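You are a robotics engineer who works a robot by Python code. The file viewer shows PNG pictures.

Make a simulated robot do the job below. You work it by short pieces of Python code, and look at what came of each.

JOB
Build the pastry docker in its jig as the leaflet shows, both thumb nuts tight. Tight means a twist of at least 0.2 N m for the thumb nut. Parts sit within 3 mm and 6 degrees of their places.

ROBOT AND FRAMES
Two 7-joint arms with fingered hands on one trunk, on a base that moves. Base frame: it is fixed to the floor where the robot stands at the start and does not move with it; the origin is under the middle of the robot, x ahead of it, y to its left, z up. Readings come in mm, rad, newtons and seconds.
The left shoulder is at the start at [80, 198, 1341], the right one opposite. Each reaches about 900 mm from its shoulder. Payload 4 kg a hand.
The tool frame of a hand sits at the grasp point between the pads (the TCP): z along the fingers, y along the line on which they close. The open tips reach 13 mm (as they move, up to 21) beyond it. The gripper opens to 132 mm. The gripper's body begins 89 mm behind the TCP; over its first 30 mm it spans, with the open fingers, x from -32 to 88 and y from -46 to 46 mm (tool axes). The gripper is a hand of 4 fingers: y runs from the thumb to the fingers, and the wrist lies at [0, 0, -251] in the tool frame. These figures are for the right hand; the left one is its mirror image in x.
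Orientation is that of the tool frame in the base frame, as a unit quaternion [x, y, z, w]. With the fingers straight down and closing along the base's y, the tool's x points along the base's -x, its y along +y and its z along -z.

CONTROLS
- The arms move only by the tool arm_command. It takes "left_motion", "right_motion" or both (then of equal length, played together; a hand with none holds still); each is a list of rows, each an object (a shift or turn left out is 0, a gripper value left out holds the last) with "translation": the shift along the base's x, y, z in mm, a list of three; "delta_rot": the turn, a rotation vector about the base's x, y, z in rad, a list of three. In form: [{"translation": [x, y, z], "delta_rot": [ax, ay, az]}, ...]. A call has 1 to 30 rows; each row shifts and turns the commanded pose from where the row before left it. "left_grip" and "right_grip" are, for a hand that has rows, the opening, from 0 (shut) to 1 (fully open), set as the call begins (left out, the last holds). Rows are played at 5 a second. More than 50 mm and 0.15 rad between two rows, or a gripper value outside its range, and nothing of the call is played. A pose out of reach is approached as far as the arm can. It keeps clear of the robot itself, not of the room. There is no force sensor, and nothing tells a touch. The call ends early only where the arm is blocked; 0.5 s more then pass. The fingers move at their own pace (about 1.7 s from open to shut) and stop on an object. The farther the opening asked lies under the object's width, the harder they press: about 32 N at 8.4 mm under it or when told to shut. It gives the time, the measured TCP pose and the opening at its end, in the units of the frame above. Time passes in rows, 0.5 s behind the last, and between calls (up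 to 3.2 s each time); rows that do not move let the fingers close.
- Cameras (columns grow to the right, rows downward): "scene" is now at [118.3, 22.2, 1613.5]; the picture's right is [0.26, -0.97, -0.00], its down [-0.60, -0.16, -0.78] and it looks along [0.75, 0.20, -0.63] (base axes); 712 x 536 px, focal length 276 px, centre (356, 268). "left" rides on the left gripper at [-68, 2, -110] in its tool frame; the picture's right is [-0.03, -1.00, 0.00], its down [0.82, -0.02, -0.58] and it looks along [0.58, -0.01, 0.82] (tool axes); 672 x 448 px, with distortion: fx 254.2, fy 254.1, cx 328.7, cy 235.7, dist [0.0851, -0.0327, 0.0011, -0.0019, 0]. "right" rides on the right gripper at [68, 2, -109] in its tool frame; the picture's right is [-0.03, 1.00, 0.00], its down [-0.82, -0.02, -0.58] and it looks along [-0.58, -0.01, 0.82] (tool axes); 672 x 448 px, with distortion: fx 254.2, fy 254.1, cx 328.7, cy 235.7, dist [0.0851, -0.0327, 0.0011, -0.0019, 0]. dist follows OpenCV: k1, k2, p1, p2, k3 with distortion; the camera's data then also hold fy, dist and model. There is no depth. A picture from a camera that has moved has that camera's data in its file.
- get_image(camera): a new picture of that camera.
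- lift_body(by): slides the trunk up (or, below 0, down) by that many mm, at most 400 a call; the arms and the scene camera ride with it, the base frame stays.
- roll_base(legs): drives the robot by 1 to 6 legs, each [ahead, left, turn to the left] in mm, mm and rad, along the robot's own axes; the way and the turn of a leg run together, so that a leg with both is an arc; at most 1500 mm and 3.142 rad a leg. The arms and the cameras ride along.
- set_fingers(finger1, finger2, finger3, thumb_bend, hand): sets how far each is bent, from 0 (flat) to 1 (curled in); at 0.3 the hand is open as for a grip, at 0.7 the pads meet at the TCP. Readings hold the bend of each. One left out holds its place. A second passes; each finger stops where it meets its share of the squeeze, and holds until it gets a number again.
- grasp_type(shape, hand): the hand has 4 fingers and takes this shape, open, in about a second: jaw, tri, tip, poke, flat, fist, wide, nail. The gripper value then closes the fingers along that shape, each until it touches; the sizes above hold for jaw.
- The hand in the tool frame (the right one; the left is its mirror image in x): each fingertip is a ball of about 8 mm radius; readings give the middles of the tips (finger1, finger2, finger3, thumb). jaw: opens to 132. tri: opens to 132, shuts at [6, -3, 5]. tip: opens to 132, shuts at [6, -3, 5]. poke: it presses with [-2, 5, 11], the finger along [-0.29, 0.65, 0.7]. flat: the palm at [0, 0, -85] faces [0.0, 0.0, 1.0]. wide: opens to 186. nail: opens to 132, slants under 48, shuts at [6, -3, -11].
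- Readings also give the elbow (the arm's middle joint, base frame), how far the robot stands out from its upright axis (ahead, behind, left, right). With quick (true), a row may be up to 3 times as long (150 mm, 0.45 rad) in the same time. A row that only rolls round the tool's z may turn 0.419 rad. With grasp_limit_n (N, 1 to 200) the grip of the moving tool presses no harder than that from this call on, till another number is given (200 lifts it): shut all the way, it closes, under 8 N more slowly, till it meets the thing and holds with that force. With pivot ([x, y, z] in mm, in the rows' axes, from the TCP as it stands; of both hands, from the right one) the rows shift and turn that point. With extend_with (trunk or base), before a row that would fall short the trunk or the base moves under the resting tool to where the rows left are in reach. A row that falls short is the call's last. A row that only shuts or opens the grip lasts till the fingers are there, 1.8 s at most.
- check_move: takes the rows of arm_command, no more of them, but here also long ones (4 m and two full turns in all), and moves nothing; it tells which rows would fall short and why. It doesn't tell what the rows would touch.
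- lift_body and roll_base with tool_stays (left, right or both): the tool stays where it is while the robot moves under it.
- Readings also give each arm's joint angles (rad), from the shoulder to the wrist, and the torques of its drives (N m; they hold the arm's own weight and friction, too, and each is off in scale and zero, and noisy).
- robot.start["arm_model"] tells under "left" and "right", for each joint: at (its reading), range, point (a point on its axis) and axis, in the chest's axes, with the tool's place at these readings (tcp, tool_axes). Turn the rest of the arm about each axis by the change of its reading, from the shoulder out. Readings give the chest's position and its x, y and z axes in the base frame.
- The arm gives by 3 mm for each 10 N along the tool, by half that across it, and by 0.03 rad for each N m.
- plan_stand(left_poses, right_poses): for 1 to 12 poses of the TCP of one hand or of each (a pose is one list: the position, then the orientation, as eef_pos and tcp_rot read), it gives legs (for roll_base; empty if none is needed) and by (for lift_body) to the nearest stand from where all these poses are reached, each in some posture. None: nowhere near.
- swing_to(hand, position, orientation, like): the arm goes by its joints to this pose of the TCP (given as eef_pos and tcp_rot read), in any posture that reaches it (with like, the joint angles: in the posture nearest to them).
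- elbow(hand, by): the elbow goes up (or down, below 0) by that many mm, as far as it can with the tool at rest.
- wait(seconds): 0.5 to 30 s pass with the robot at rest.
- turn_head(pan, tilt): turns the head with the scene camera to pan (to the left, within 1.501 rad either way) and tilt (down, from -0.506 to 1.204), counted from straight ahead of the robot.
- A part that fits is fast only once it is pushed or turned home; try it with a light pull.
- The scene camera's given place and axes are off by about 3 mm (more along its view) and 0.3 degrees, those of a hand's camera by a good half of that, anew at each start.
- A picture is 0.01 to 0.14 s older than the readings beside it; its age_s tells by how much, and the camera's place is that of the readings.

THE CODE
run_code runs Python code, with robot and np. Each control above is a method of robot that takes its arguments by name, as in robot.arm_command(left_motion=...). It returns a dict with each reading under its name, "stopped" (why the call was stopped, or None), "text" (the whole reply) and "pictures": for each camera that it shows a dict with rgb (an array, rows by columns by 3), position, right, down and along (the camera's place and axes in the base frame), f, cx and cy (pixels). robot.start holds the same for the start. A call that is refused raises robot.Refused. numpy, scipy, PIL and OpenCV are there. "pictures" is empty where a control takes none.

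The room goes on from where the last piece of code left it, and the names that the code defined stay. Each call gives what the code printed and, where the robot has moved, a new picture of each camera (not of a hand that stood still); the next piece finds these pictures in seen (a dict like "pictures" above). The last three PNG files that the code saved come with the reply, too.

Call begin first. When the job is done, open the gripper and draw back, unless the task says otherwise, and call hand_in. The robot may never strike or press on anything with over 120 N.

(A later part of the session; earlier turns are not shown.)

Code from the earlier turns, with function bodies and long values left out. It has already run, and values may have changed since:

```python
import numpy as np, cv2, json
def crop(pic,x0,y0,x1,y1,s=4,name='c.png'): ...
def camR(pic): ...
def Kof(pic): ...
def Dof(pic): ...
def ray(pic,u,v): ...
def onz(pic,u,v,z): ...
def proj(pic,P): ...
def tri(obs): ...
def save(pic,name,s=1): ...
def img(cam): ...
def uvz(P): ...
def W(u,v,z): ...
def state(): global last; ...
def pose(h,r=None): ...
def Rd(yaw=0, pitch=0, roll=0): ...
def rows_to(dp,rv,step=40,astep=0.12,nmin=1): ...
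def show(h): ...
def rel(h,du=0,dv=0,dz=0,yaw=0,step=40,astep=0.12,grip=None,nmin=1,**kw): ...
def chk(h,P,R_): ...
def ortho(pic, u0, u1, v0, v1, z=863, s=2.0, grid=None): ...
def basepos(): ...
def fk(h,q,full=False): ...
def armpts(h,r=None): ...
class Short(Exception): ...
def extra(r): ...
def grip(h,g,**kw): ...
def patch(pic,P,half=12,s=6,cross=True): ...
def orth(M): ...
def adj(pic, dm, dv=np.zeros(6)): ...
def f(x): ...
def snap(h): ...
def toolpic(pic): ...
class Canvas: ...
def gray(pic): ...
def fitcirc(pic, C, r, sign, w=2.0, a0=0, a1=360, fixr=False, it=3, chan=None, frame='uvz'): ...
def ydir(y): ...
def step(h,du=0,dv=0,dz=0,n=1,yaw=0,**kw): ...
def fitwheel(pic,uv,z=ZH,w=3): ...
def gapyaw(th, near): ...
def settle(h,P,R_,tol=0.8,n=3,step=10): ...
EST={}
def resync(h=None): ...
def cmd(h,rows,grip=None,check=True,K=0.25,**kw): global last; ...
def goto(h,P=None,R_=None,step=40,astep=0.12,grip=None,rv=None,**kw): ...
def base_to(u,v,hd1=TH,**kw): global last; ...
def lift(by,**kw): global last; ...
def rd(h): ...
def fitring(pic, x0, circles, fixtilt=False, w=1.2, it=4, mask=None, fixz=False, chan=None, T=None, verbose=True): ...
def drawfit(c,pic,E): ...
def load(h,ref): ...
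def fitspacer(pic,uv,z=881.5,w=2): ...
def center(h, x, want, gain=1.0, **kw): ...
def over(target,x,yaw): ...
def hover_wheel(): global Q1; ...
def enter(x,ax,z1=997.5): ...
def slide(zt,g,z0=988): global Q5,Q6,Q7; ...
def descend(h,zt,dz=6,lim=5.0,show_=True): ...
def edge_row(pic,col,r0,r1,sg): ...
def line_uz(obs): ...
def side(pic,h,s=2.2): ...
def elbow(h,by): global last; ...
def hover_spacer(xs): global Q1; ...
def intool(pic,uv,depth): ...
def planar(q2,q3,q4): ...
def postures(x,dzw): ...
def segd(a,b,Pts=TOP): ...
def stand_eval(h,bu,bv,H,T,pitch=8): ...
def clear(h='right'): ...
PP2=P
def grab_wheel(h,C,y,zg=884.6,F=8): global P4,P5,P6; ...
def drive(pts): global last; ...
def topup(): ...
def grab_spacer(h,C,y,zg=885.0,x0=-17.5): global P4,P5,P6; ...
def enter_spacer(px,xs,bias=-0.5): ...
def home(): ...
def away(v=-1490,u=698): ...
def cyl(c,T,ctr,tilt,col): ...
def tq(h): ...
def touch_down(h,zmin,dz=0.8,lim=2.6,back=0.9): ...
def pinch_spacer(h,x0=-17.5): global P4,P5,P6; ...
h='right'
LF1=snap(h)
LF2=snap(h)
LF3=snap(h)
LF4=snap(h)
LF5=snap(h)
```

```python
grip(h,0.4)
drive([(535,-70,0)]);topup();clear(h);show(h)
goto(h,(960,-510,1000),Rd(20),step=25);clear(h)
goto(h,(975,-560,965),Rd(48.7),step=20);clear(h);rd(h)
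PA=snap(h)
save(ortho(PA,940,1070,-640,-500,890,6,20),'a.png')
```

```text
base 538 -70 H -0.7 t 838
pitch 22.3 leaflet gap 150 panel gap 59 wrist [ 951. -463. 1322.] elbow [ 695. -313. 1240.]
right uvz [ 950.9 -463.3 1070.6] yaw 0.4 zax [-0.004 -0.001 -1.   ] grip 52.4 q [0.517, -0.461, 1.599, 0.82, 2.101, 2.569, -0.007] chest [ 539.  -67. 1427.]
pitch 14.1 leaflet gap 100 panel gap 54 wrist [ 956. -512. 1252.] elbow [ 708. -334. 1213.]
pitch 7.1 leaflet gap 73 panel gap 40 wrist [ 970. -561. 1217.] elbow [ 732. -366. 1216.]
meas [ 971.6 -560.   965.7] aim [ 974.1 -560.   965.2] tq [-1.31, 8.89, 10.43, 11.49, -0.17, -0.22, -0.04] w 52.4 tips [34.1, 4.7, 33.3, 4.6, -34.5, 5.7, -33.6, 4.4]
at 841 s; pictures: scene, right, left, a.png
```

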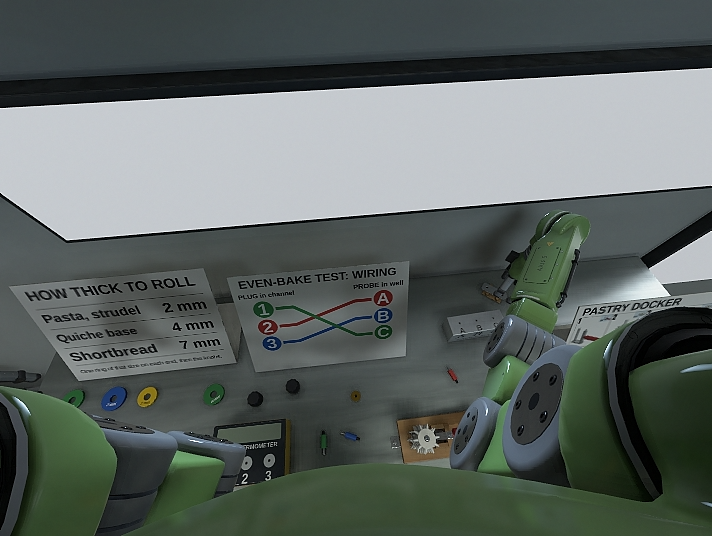

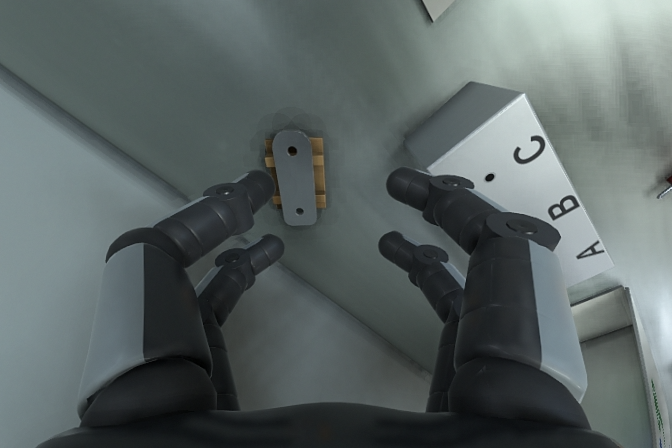

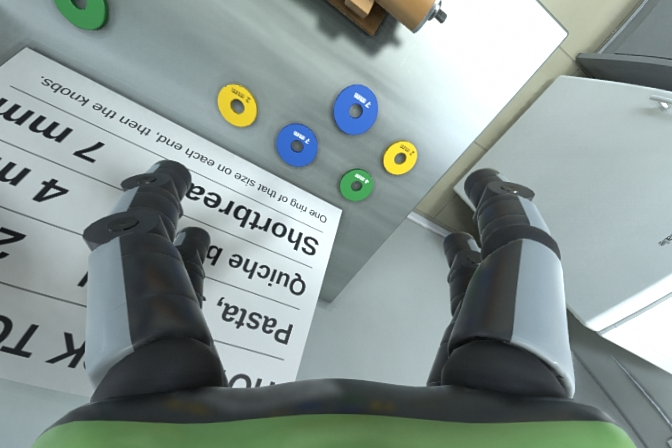

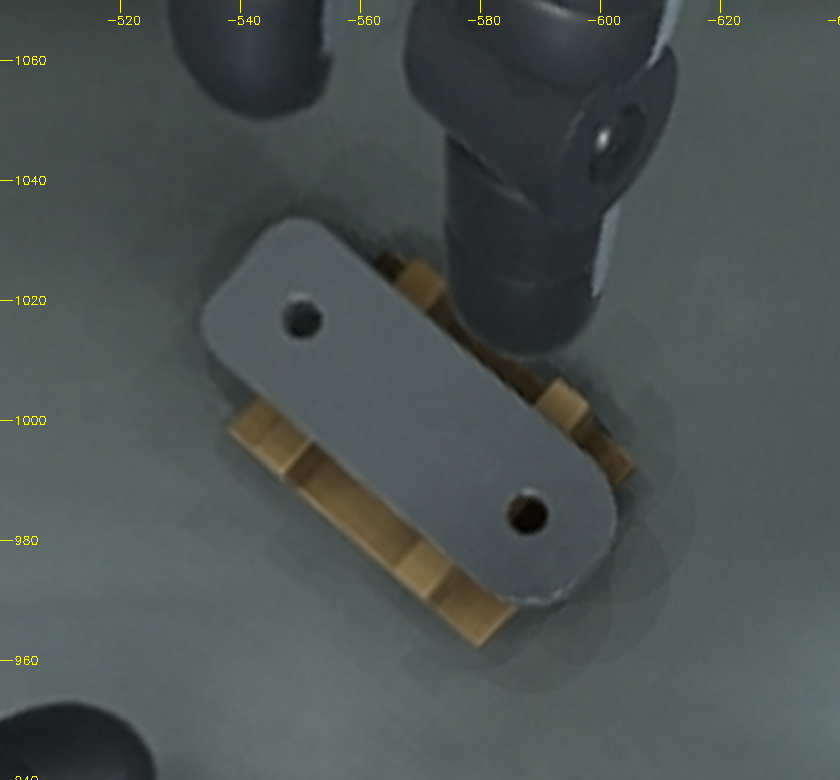

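```python
goto(h,(980,-585,920),Rd(48.7),step=12);clear(h);rd(h);PB=snap(h)
goto(h,(1003,-566,914),Rd(48.7),step=8);clear(h);rd(h);PC=snap(h)
for q in (PA,PB,PC): print([proj(q,W(*p_)[None]).round(1) for p_ in ((984.5,-588,890),(1017,-550,890))])
save(np.hstack([Canvas(PB,285,170,375,310,7,1.6).im,Canvas(PC,285,110,375,250,7,1.6).im]),'a.png')
save(np.hstack([ortho(q,955,1045,-615,-525,890,6,20) for q in (PB,PC)]),'b.png')
```

```text
pitch 0.3 leaflet gap 51 panel gap 44 wrist [ 979. -586. 1172.] elbow [ 749. -385. 1207.]
meas [ 980.7 -584.1  921. ] aim [ 980.2 -584.8  920.3] tq [-1.72, 11.57, 10.1, 11.33, -0.26, -0.18, -0.04] w 52.4 tips [34.1, 4.7, 33.3, 4.6, -34.5, 5.7, -33.6, 4.4]
pitch -1.0 leaflet gap 70 panel gap 31 wrist [1003. -567. 1164.] elbow [ 761. -381. 1206.]
meas [1003.5 -566.1  912.8] aim [1003.1 -566.   913.7] tq [-1.06, 10.66, 10.12, 11.38, -0.19, -0.18, -0.1] w 52.4 tips [34.1, 4.7, 33.3, 4.6, -34.5, 5.7, -33.6, 4.4]
[array([291.6, 150.9]), array([299.3, 211.4])]
[array([322.7, 194.2]), array([326.6, 257.2])]
[array([328.9, 153.3]), array([331.5, 232.7])]
at 843 s; pictures: scene, right, a.png, b.png
```

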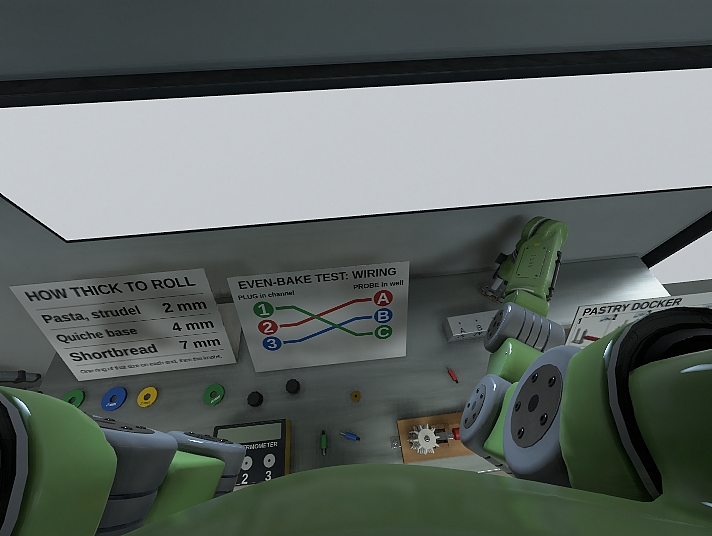

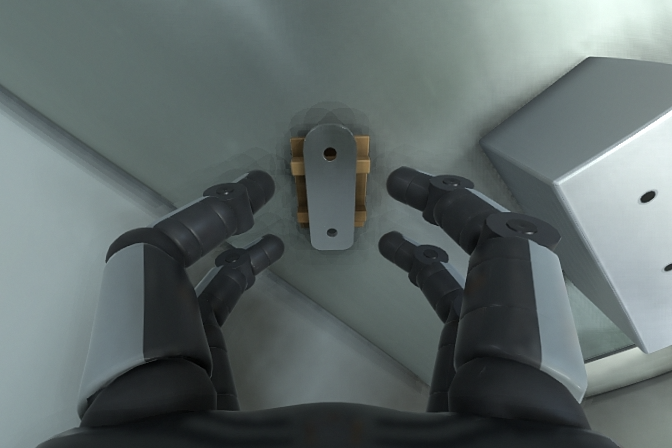

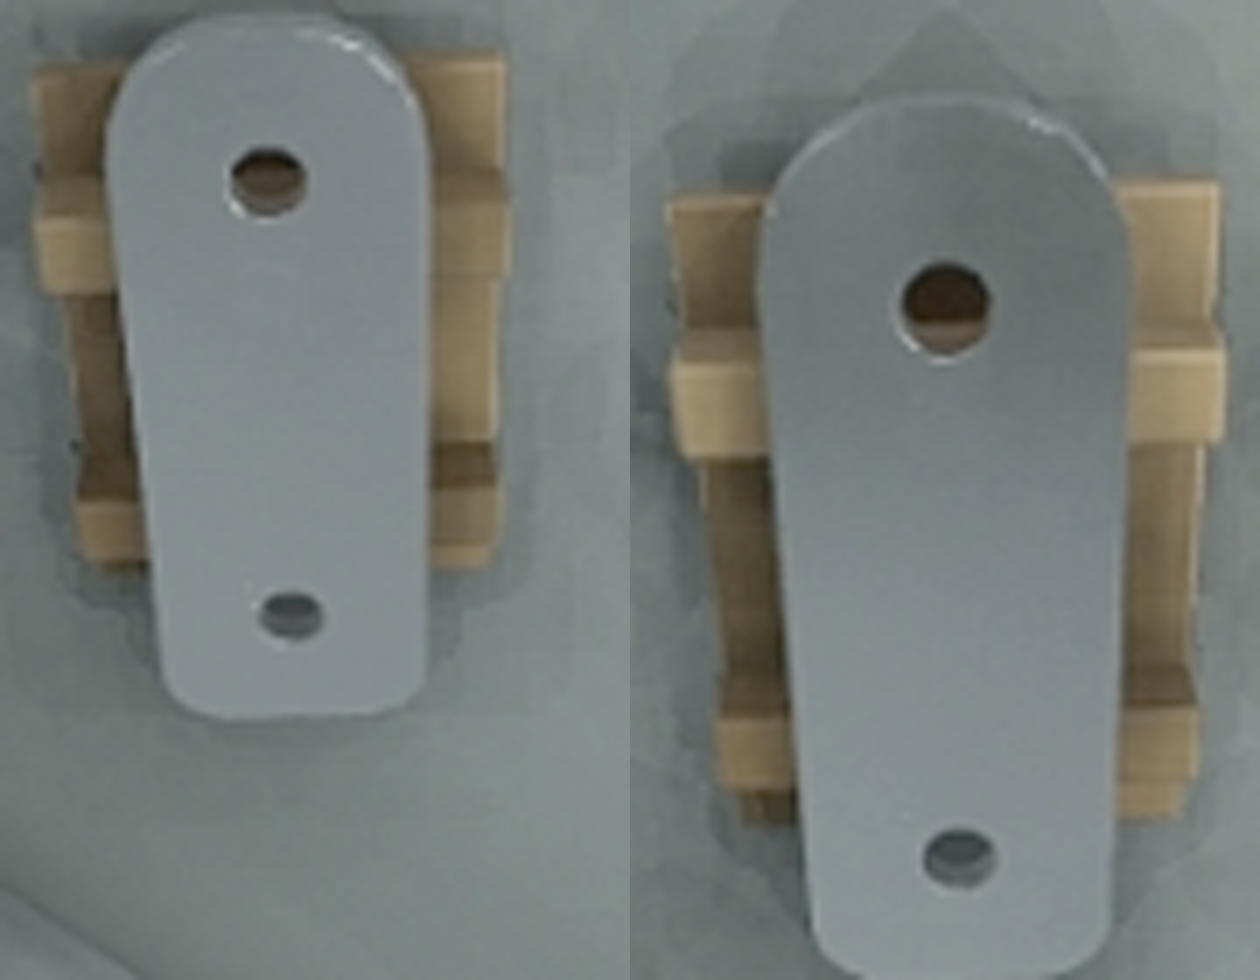

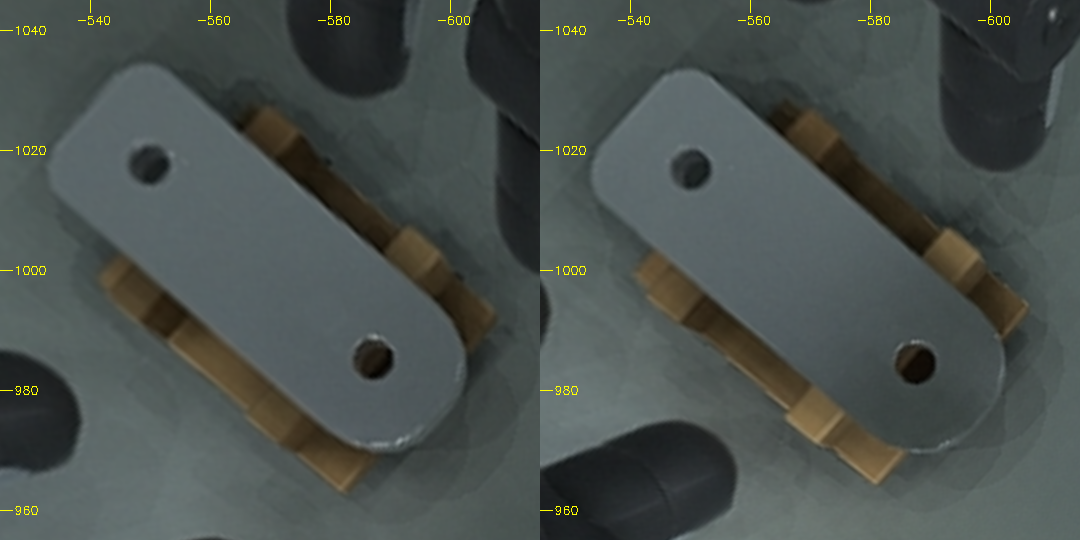

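```python
cb=Canvas(PB,285,170,375,310,7);cc=Canvas(PC,285,110,375,250,7)
def T2(a,b):
    X,r=tri([(PB,*cb.inv(*a)),(PC,*cc.inv(b[0]-630,b[1]))]);return uvz(X).round(1),r
print('H1',T2((267,185),(943,311)));print('H2',T2((291,616),(959,857)))
print('base near right',T2((502,62),(1220,182)));print('base near left',T2((35,76),(670,200)))
print('rail1 left near',T2((36,220),(672,366)),'far',T2((44,292),(682,456)))
print('rail2 left near',T2((78,502),(718,721)),'far',T2((84,560),(724,787)))
print('rail2 right near',T2((500,487),(1197,707)))
# plate outline fit in the tool frame
def plate_pts(x,pp=None):
    # x: (x,y,z of H1 (round end), yaw deg, tilt about y, tilt about x); along = -tool x
    pass
for q in (PA,PB,PC,PP2):
    out=[]
    for p_ in ((984.5,-587.5,890),(1017,-550,890)):
        T=toolpic(q);t=q['rot'].inv().apply(W(*p_)-q['tcp'])
        x,E=fitring(q,(t[0],t[1],t[2],0,0),[(3.5,0,1,0,360)],fixtilt=True,fixz=True,w=1.0,verbose=False)
        out.append(proj(T,x[None,:3]).ravel())
    q['holes']=out
    print(np.round(out,1).tolist(),[round(float(np.linalg.norm(onz(q,*out[0],z)-onz(q,*out[1],z))),2) for z in (886,888,890)])
for i in (0,1):
    X,r=tri([(q,*q['holes'][i]) for q in (PA,PB,PC,PP2)]);print(uvz(X).round(1),r)
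```

```text
H1 (array([ 983.6, -588.8,  894.8]), [0.0, 0.0])
H2 (array([1014. , -553.5,  895.9]), [0.1, 0.1])
base near right (array([ 964.5, -579.2,  883.3]), [0.1, 0.1])
base near left (array([ 996.4, -605.5,  880.5]), [0.0, 0.0])
rail1 left near (array([1002.7, -598.3,  889.7]), [0.1, 0.1]) far (array([1006.8, -593.3,  891. ]), [0.1, 0.1])
rail2 left near (array([1021.9, -575.3,  891.2]), [0.1, 0.1]) far (array([1024.4, -571.7,  894.8]), [0.1, 0.1])
rail2 right near (array([ 991. , -548.6,  890.8]), [0.1, 0.1])
[[291.6, 150.8], [299.0, 211.1]] [50.89, 50.36, 49.82]
[[322.9, 195.7], [326.1, 257.8]] [50.95, 50.25, 49.54]
[[330.1, 149.1], [331.6, 232.6]] [53.58, 52.8, 52.01]
[[488.7, 99.8], [589.8, 121.5]] [50.61, 49.85, 49.08]
[ 982.1 -589.9  897. ] [1.0, 0.5, 1.2, 0.5]
[1016.5 -550.8  891.2] [0.1, 0.4, 0.2, 0.3]
at 843 s; pictures: none, as the robot has not moved
```

```python
def O(q,c,px,z): return uvz(onz(q,*c.inv(*px),z))
for z in (887,888,889,890,891):
    print(z,np.linalg.norm(O(PB,cb,(267,185),z)-O(PB,cb,(291,616),z)).round(2),np.linalg.norm(O(PC,cc,(313,311),z)-O(PC,cc,(329,857),z)).round(2))
zt=889
H1=O(PC,cc,(313,311),zt);H2=O(PC,cc,(329,857),zt);d=(H2-H1)/np.linalg.norm(H2-H1);n_=np.array([d[1],-d[0],0])
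print(H1.round(1),H2.round(1),np.degrees(np.arctan2(d[1],d[0])))
def AL(px,z): p_=O(PC,cc,(px[0]-630,px[1]),z)-H1;return (round(p_@d,1),round(p_@n_,1))
for z in (885,886):
    print(z,'rail1',AL((1226,348),z),AL((1222,440),z),'rail2',AL((1197,707),z),AL((1195,775),z))
for z in (875,877,879,881):
    print(z,'rail1 foot',AL((1212,318),z),'rail2 foot',AL((1192,668),z),'base corner',AL((1220,182),z),AL((670,200),z))
print('width',AL((760,300),zt),AL((1133,300),zt),AL((810,900),zt),AL((1114,900),zt),'end',AL((940,98),zt))
H1b=O(PB,cb,(267,185),zt);H2b=O(PB,cb,(291,616),zt);print(H1b.round(1),H2b.round(1),(O(PB,cb,(300,716),zt)-H1b)@d, (O(PB,cb,(222,717),zt)-H1b)@d,(O(PB,cb,(428,670),zt)-H1b)@d)
```

```text
887 50.19 50.23
888 49.84 49.86
889 49.49 49.49
890 49.14 49.12
891 48.79 48.75
[ 984.8 -587.4  889. ] [1017.1 -549.8  889. ] 49.337274475218784
885 rail1 (np.float64(4.8), np.float64(-21.9)) (np.float64(12.2), np.float64(-22.1)) rail2 (np.float64(36.8), np.float64(-21.4)) (np.float64(43.9), np.float64(-21.6))
886 rail1 (np.float64(4.5), np.float64(-21.7)) (np.float64(11.8), np.float64(-21.9)) rail2 (np.float64(36.2), np.float64(-21.3)) (np.float64(43.2), np.float64(-21.5))
875 rail1 foot (np.float64(5.8), np.float64(-22.1)) rail2 foot (np.float64(38.3), np.float64(-22.2)) base corner (np.float64(-4.8), np.float64(-22.0)) (np.float64(-4.8), np.float64(21.4))
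877 rail1 foot (np.float64(5.1), np.float64(-21.8)) rail2 foot (np.float64(37.2), np.float64(-21.9)) base corner (np.float64(-5.3), np.float64(-21.8)) (np.float64(-5.3), np.float64(21.1))
879 rail1 foot (np.float64(4.5), np.float64(-21.5)) rail2 foot (np.float64(36.1), np.float64(-21.7)) base corner (np.float64(-5.9), np.float64(-21.5)) (np.float64(-5.8), np.float64(20.8))
881 rail1 foot (np.float64(3.8), np.float64(-21.2)) rail2 foot (np.float64(35.0), np.float64(-21.4)) base corner (np.float64(-6.4), np.float64(-21.2)) (np.float64(-6.3), np.float64(20.5))
width (np.float64(-1.2), np.float64(13.6)) (np.float64(-0.4), np.float64(-14.1)) (np.float64(53.9), np.float64(13.9)) (np.float64(54.8), np.float64(-14.3)) end (np.float64(-14.6), np.float64(-0.2))
[ 985.7 -586.7  889. ] [1018.1 -549.3  889. ] 63.66880369086152 63.4467347245864 57.58687146406402
at 843 s; pictures: none, as the robot has not moved
```

```python
def holes(q,g1,g2,depth,r=3.5):
    # refine both holes in the tool frame from guesses (x,y); outer edge = top face
    out=[]
    for g in (g1,g2):
        x,E=fitring(q,(g[0],g[1],depth,0,0),[(r,0,0,0,360)],fixtilt=True,fixz=True,w=0.7,verbose=False);out.append((x,E))
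    return out
goto(h,(1011.3,-556.7,905),Rd(49.3),step=5);rd(h);clear(h)
descend(h,896,3.0)
PD=snap(h)
c=Canvas(PD,285,90,375,250,6,1.6);T=toolpic(PD);dep=(PD['tcp'][2]+EST[h][0][2])/2-888
for xx in (40,-10):
    a=np.linspace(0,2*np.pi,24);
    for q in proj(T,np.c_[xx+3.5*np.cos(a),3.5*np.sin(a),dep+0*a]): cv2.circle(c.im,tuple(int(round(v)) for v in c.px(q)),1,(255,0,0),-1)
c.save('a.png')
```

```text
meas [1011.  -557.9  904.7] aim [1011.2 -557.   904.9] tq [-1.78, 11.12, 9.9, 11.75, -0.15, -0.21, -0.04] w 52.4 tips [34.1, 4.7, 33.3, 4.6, -34.5, 5.7, -33.6, 4.4]
pitch -2.1 leaflet gap 77 panel gap 32 wrist [1010. -558. 1156.] elbow [ 765. -379. 1203.]
meas [1010.6 -556.6  901.2] aim [1011.2 -557.   901.9] tq [-0.72, 11.24, 10.17, 11.58, -0.21, -0.09, 0.01] w 52.4 tips [34.1, 4.7, 33.3, 4.6, -34.5, 5.7, -33.6, 4.4]
meas [1011.7 -557.1  898.7] aim [1011.2 -557.   898.9] tq [-0.82, 11.36, 9.47, 10.88, -0.17, -0.1, -0.03] w 52.4 tips [34.1, 4.7, 33.3, 4.6, -34.5, 5.7, -33.6, 4.4]
meas [1010.  -558.2  894.3] aim [1011.2 -557.   896. ] tq [-1.39, 11.0, 10.27, 11.42, -0.16, -0.18, -0.1] w 52.4 tips [34.1, 4.7, 33.3, 4.6, -34.5, 5.7, -33.6, 4.4]
at 846 s; pictures: scene, right, a.png
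```

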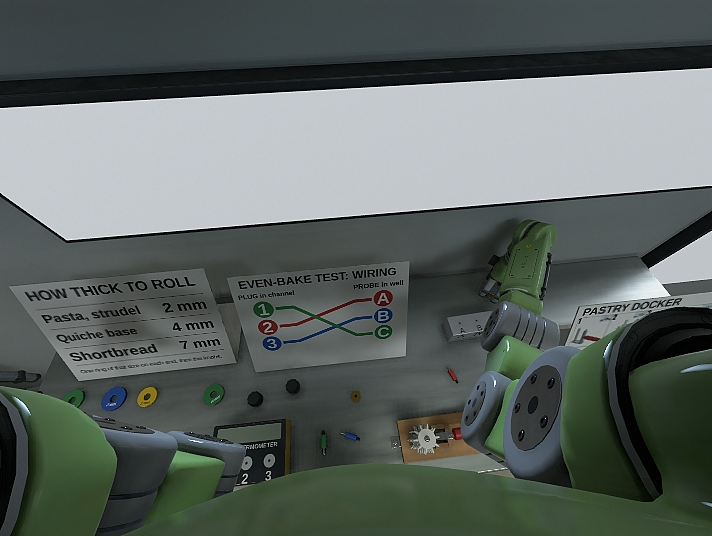

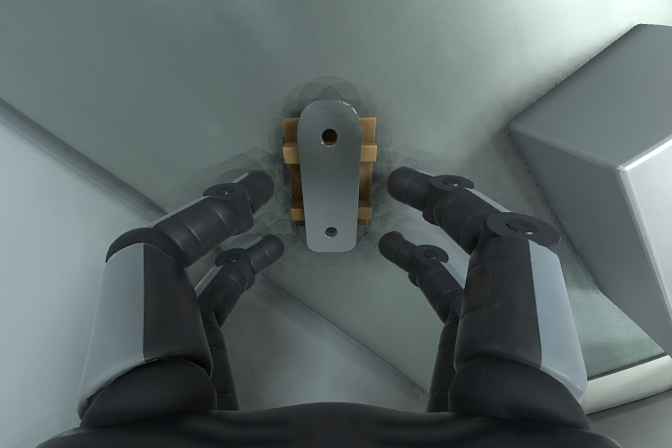

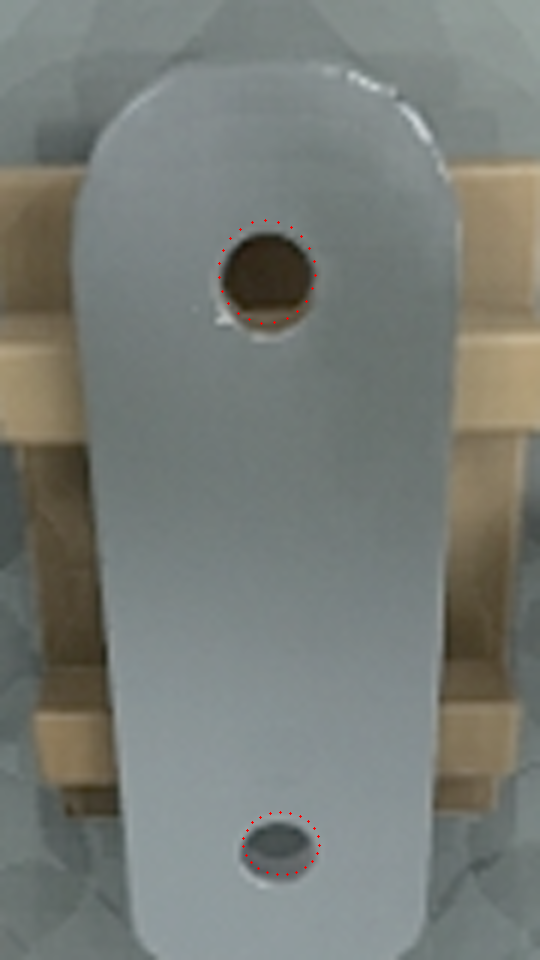

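```python
center(h,(39.3,0),(40,0),K=0)
descend(h,892.0,2.0)
grip(h,0.26,grasp_limit_n=8,K=0);rd(h)
PE=snap(h)
Canvas(PE,270,85,390,270,5,1.6).save('a.png')
```

```text
meas [1012.7 -557.2  893. ] aim [1011.7 -556.5  894. ] tq [-1.55, 11.86, 9.8, 11.09, -0.1, -0.1, -0.09] w 52.4 tips [34.1, 4.7, 33.3, 4.6, -34.5, 5.7, -33.6, 4.4]
meas [1012.1 -557.1  891.2] aim [1011.7 -556.5  892. ] tq [-1.68, 11.65, 9.74, 10.73, -0.09, -0.26, -0.02] w 52.4 tips [34.1, 4.7, 33.3, 4.6, -34.5, 5.7, -33.6, 4.4]
meas [1012.1 -557.1  891.2] aim [1011.7 -556.5  892. ] tq [-2.01, 11.47, 9.93, 10.98, -0.22, -0.04, -0.06] w 32.9 tips [25.5, 5.1, 24.1, 4.6, -25.2, 4.8, -25.1, 4.6]
at 849 s; pictures: scene, right, a.png
```

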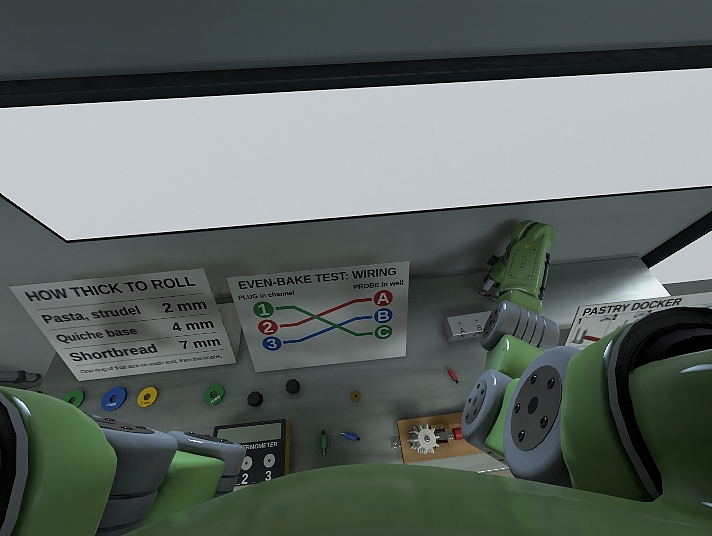

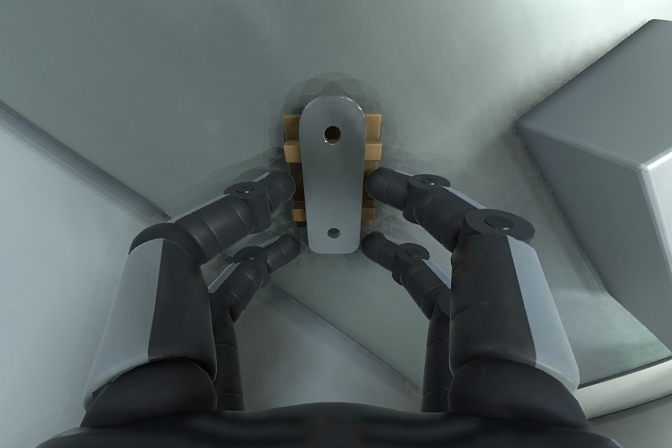

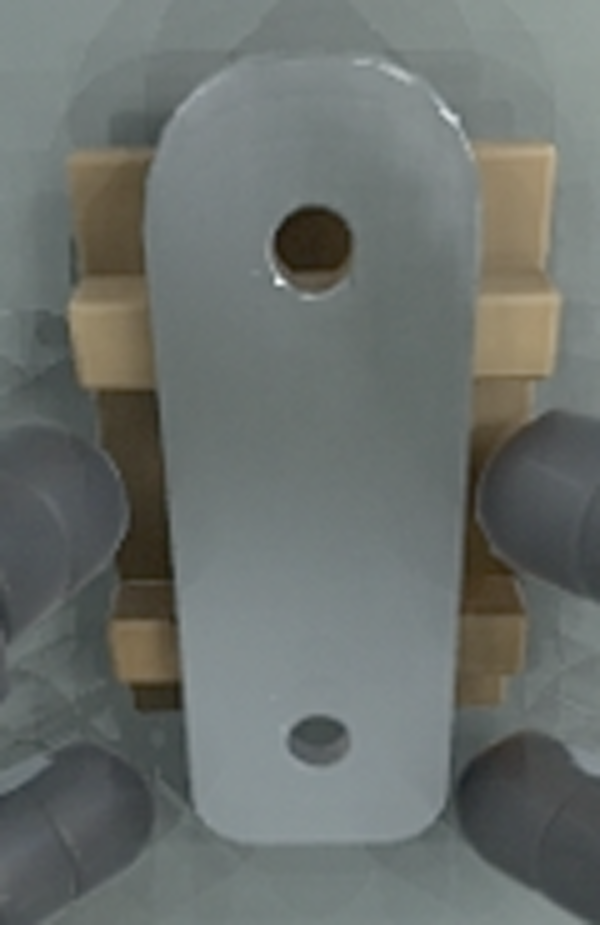

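```python
center(h,(1.5,1.1),(0,0),K=0);step(h,n=1,K=0);rd(h)
PF=snap(h)
grip(h,0.0,grasp_limit_n=10,K=0);step(h,n=3,K=0);rd(h);PG=snap(h)
step(h,dz=12,n=4);rd(h);PH=snap(h)
save(np.hstack([Canvas(q,280,85,380,270,4.5,1.6).im for q in (PF,PG,PH)]),'a.png')
```

```text
meas [1010.6 -559.1  892. ] aim [1009.9 -556.9  892. ] tq [-1.68, 12.34, 9.26, 11.0, -0.15, -0.1, -0.07] w 34.9 tips [25.5, 5.1, 25.4, 4.7, -25.2, 4.8, -25.1, 4.6]
meas [1010.7 -559.1  891.8] aim [1009.9 -556.9  892. ] tq [-0.97, 11.73, 10.06, 11.29, -0.27, -0.1, -0.06] w 24.0 tips [18.4, 5.3, 19.6, 5.1, -19.3, 4.9, -18.6, 5.1]
meas [1009.6 -557.9  903.5] aim [1009.8 -557.1  903.9] tq [-1.7, 11.88, 9.52, 10.79, -0.35, -0.05, -0.07] w 24.0 tips [18.4, 5.3, 19.6, 5.1, -19.3, 4.9, -18.6, 5.1]
at 853 s; pictures: scene, right, a.png
```

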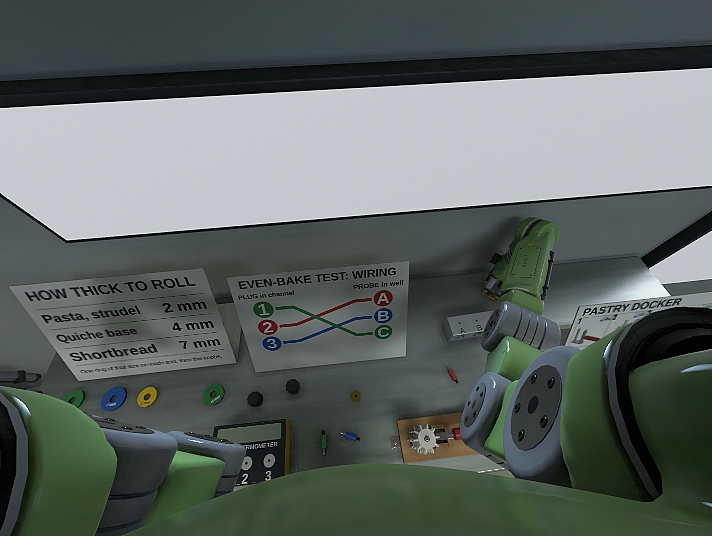

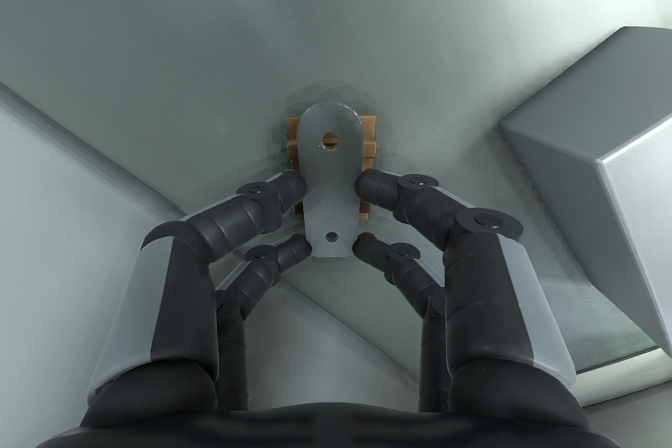

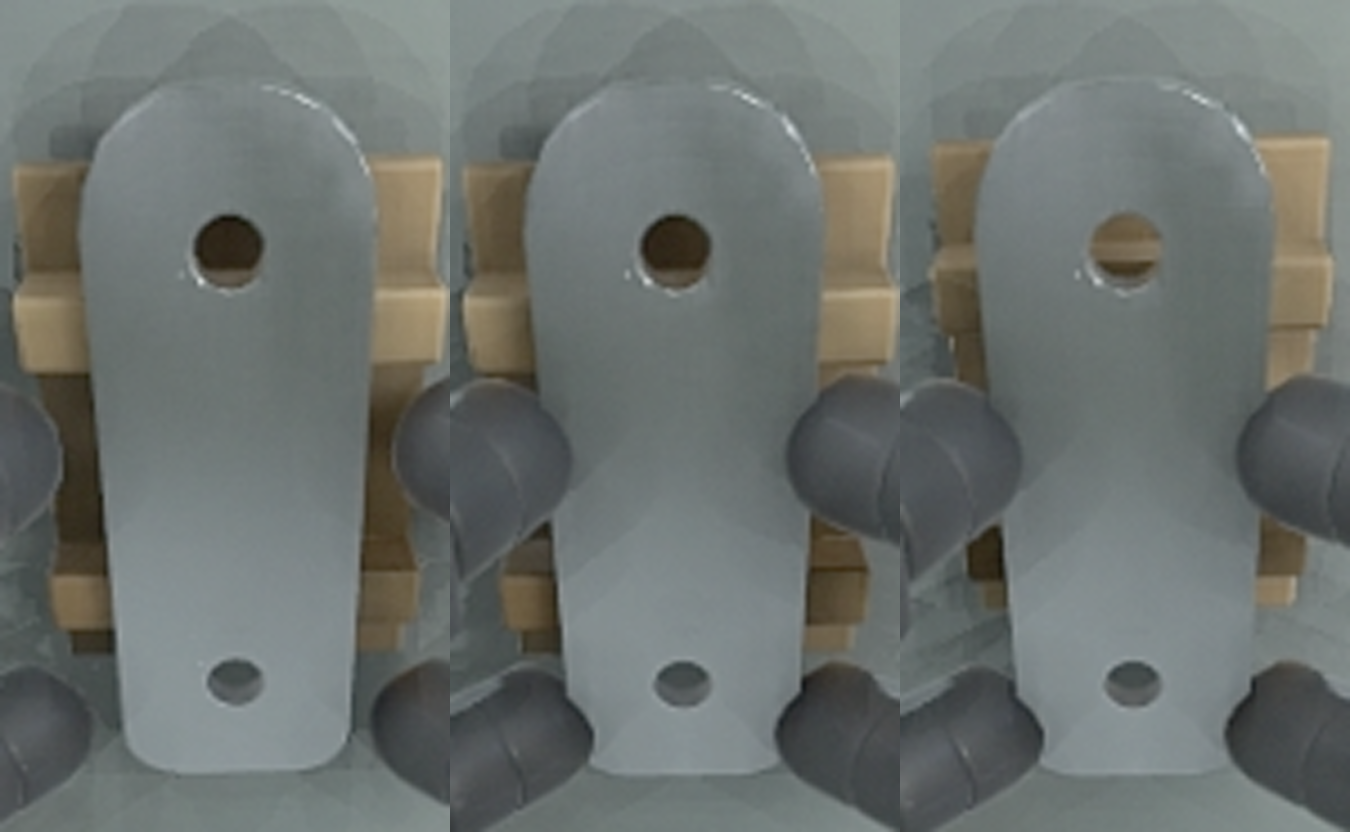

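```python
goto(h,(985,-560,915),step=8);clear(h)
goto(h,(970,-550,975),step=15);clear(h)
goto(h,(950,-470,1060),Rd(49.3),step=20);clear(h);rd(h)
PI=snap(h);save(np.hstack([Canvas(q,280,85,380,270,4.5,1.6).im for q in (PH,PI)]),'a.png')
```

```text
pitch 0.6 leaflet gap 65 panel gap 43 wrist [ 984. -562. 1166.] elbow [ 745. -371. 1199.]
pitch 9.0 leaflet gap 81 panel gap 42 wrist [ 968. -550. 1226.] elbow [ 728. -359. 1214.]
pitch 21.2 leaflet gap 141 panel gap 61 wrist [ 949. -468. 1312.] elbow [ 694. -315. 1235.]
meas [ 949.7 -469.1 1060.7] aim [ 949.9 -469.8 1060.2] tq [-0.48, 7.66, 9.85, 10.98, -0.17, -0.15, -0.18] w 23.7 tips [18.4, 5.3, 19.6, 5.1, -19.3, 4.9, -18.6, 5.1]
at 857 s; pictures: scene, right, a.png
```

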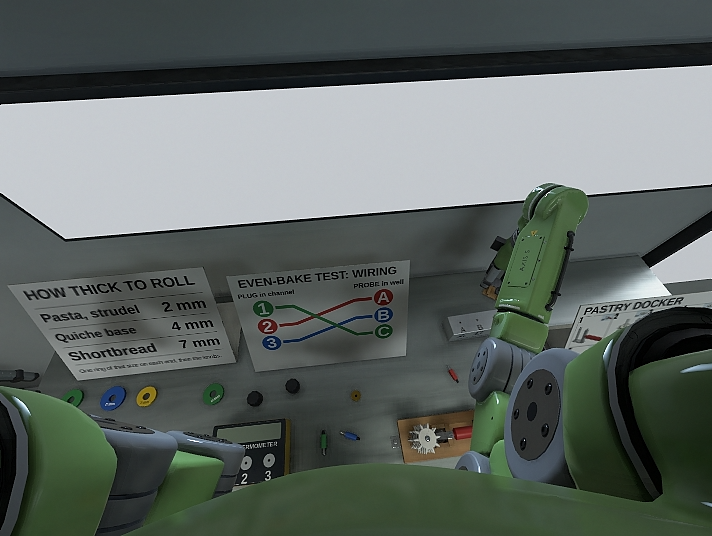

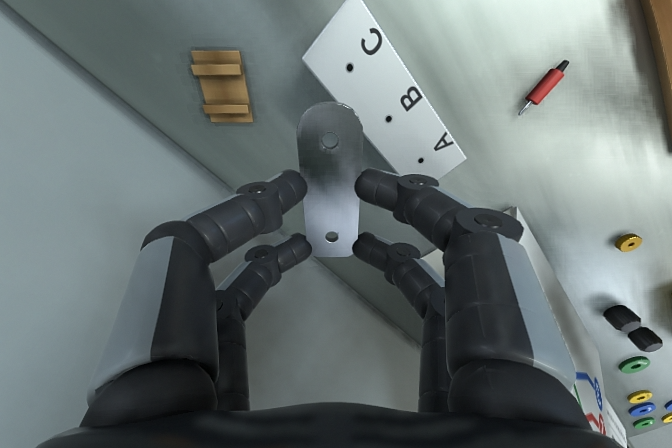

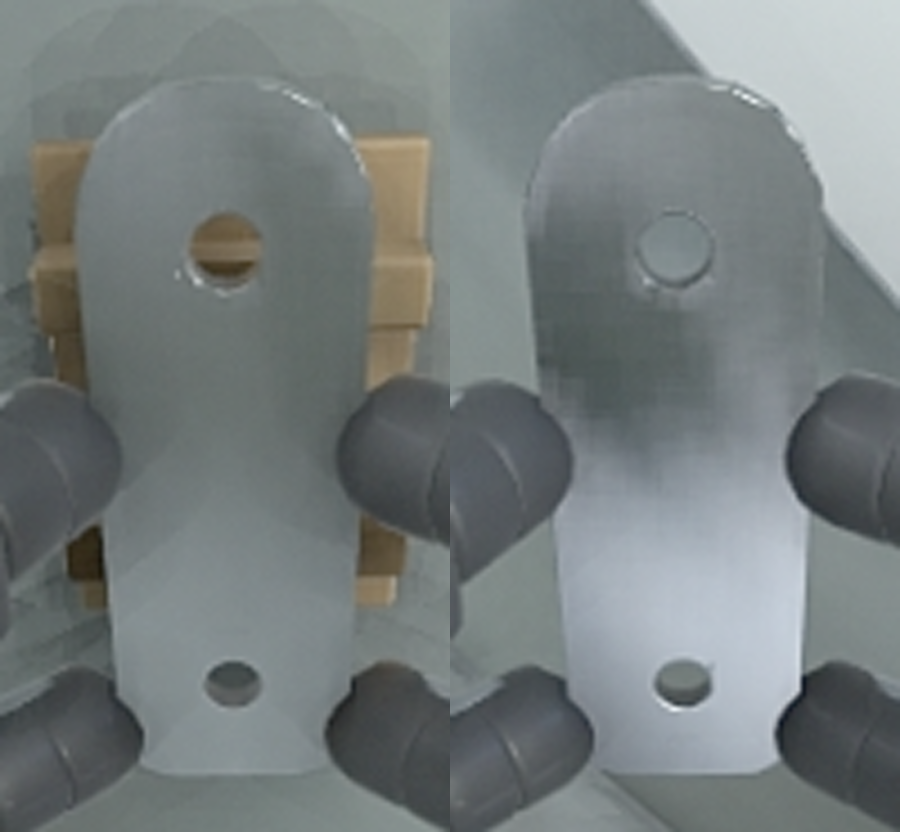

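```python
goto(h,(945,-420,1060),step=20)
drive([(200,-70,0)]);drive([(200,-200,0)]);topup();show(h)
goto(h,(635,-380,1060),Rd(90),step=25);
goto(h,(635,-290,1040),Rd(90),step=20);rd(h);show(h)
PJ=snap(h)
```

```text
base 194 -70 H -0.5 t 862
base 202 -203 H -0.7 t 864
right uvz [ 606.1 -553.6 1070.8] yaw 49.3 zax [-0.004 -0.003 -1.   ] grip 23.7 q [0.422, -0.592, 1.628, 0.937, 2.068, 2.606, -0.798] chest [ 201. -202. 1428.]
meas [ 634.3 -291.4 1039.5] aim [ 634.8 -290.4 1039.9] tq [-0.69, 5.58, 10.1, 11.52, -0.13, -0.24, -0.11] w 23.6 tips [18.4, 5.3, 19.6, 5.1, -19.3, 4.9, -18.6, 5.1]
right uvz [ 634.3 -291.4 1039.5] yaw 90.0 zax [ 0.004  0.    -1.   ] grip 23.6 q [-0.305, -0.485, 1.415, 1.054, 2.061, 2.618, -0.789] chest [ 201. -201. 1423.]
at 869 s; pictures: scene, right, left
```

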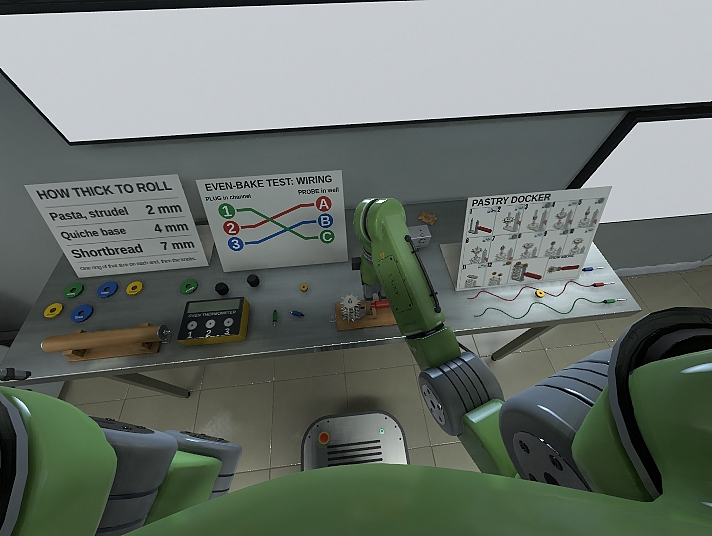

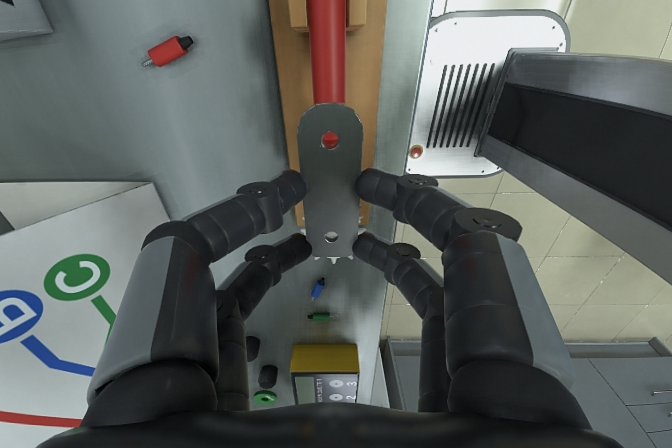

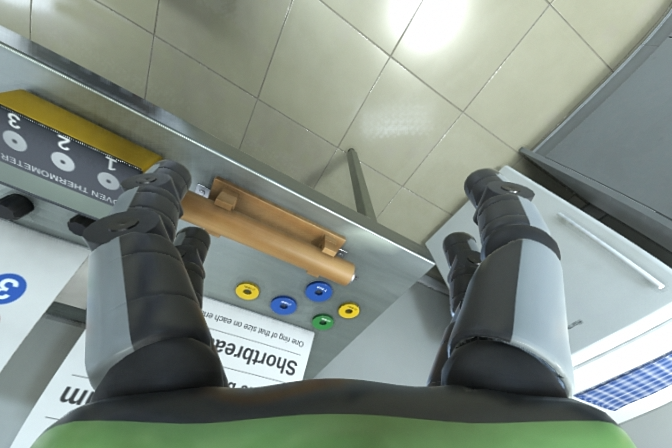

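```python
cp=Canvas(PG,280,85,380,270,4.5)
h1=cp.inv(675-450,252);h2=cp.inv(683-450,684);print(h1,h2)
for dep in (2,3,4,5,6): a,b=intool(PG,h1,dep),intool(PG,h2,dep);print(dep,a.round(2),b.round(2),np.linalg.norm(a-b).round(2))
a,b=intool(PG,h1,4.3),intool(PG,h2,4.3);HA,HB=b,a
yp=np.degrees(np.arctan2(a[1]-b[1],a[0]-b[0]));print('plate yaw in tool',yp)
SA=np.array([634.7,-233.0]);SB=np.array([635.1,-282.9])
yj=np.degrees(np.arctan2(-(SB-SA)[1],-(SB-SA)[0]));print('jig yaw',yj)
YP=yj+yp
T0=over((SA+SB)/2,(a+b)/2,YP);print(T0,YP)
goto(h,(T0[0],T0[1],1020),Rd(YP),step=12);goto(h,(T0[0],T0[1],1009),Rd(YP),step=6);rd(h)
descend(h,1004,2.5);q1=snap(h)
def hv(q):
    return np.vstack([Canvas(q,312,120,348,160,16,1.5).im,Canvas(q,314,222,350,250,16,1.5).im])
save(hv(q1),'a.png')
```

```text
[329.611 140.611] [331.389 236.611]
2 [39.05  0.23  2.  ] [-10.72  -0.06   2.  ] 49.77
3 [38.78  0.22  3.  ] [-11.43  -0.07   3.  ] 50.22
4 [38.51  0.22  4.  ] [-12.15  -0.07   4.  ] 50.66
5 [38.25  0.21  5.  ] [-12.86  -0.08   5.  ] 51.11
6 [37.98  0.21  6.  ] [-13.58  -0.09   6.  ] 51.55
plate yaw in tool 0.32811349380249477
jig yaw 90.45927496870928
[ 634.792 -244.915] 90.78738846251177
meas [ 636.7 -244.3 1010.2] aim [ 635.3 -244.8 1009.3] tq [-1.28, 6.72, 10.03, 11.45, -0.22, -0.14, -0.05] w 23.6 tips [18.4, 5.3, 19.6, 5.1, -19.3, 4.9, -18.6, 5.1]
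meas [ 635.7 -244.8 1005.4] aim [ 635.3 -244.8 1006.8] tq [-1.28, 6.52, 9.48, 11.91, -0.16, -0.16, -0.11] w 23.6 tips [18.4, 5.3, 19.6, 5.1, -19.3, 4.9, -18.6, 5.1]
meas [ 635.1 -245.1 1002.5] aim [ 635.3 -244.8 1004.3] tq [-1.1, 7.51, 10.01, 12.11, -0.05, -0.17, -0.04] w 23.6 tips [18.4, 5.3, 19.6, 5.1, -19.3, 4.9, -18.6, 5.1]
meas [ 637.  -245.1 1003.7] aim [ 635.3 -244.8 1004. ] tq [-1.27, 7.14, 9.81, 10.45, -0.17, -0.13, -0.11] w 23.6 tips [18.4, 5.3, 19.6, 5.1, -19.3, 4.9, -18.6, 5.1]
at 874 s; pictures: scene, right, a.png
```

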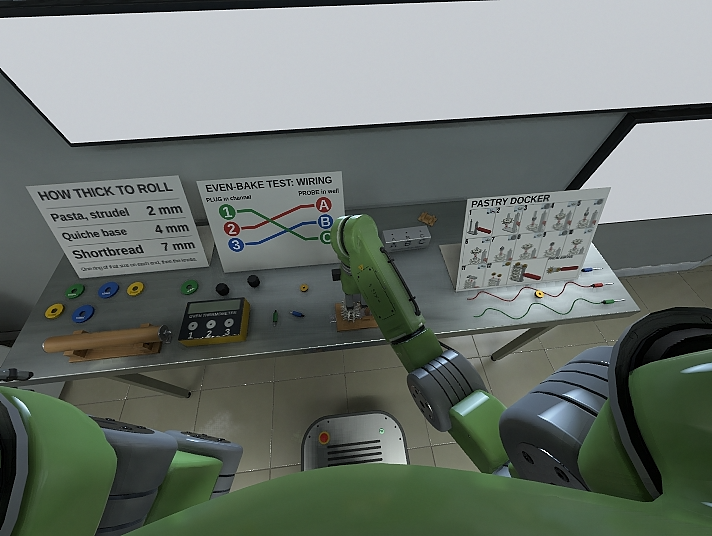

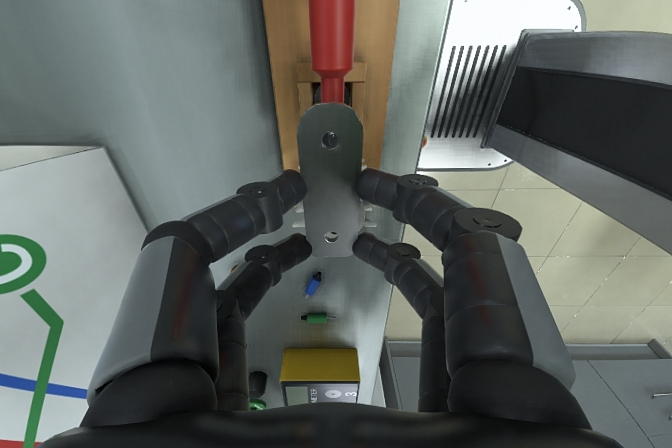

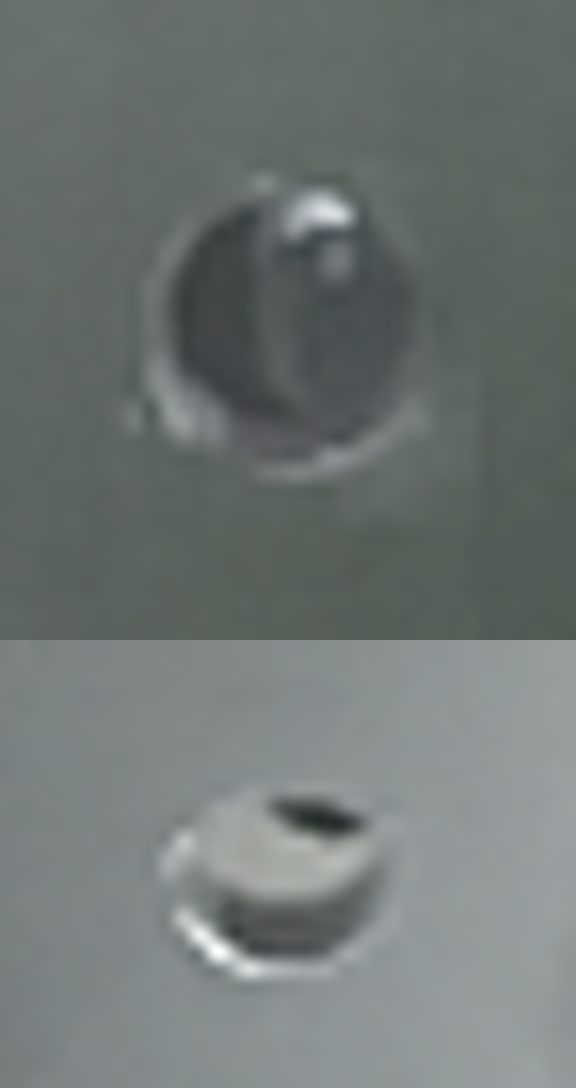

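```python
step(h,du=-1.5,dv=2.0,K=0);step(h,dz=-2,K=0);rd(h);q1=snap(h)
step(h,dz=-1.5,K=0);rd(h);q2=snap(h)
save(np.hstack([hv(q1),hv(q2)]),'a.png')
```

```text
meas [ 634.  -244.6 1002.4] aim [ 633.8 -242.8 1002. ] tq [-1.14, 7.11, 10.24, 11.21, -0.31, -0.16, -0.14] w 23.2 tips [17.5, 3.4, 19.6, 5.1, -19.3, 4.9, -18.6, 5.1]
meas [ 635.  -243.9 1000.8] aim [ 633.8 -242.8 1000.5] tq [-1.63, 7.59, 9.36, 11.67, -0.12, -0.23, -0.09] w 23.2 tips [18.6, 3.4, 19.6, 5.1, -19.3, 4.9, -18.6, 5.1]
at 876 s; pictures: scene, right, a.png
```

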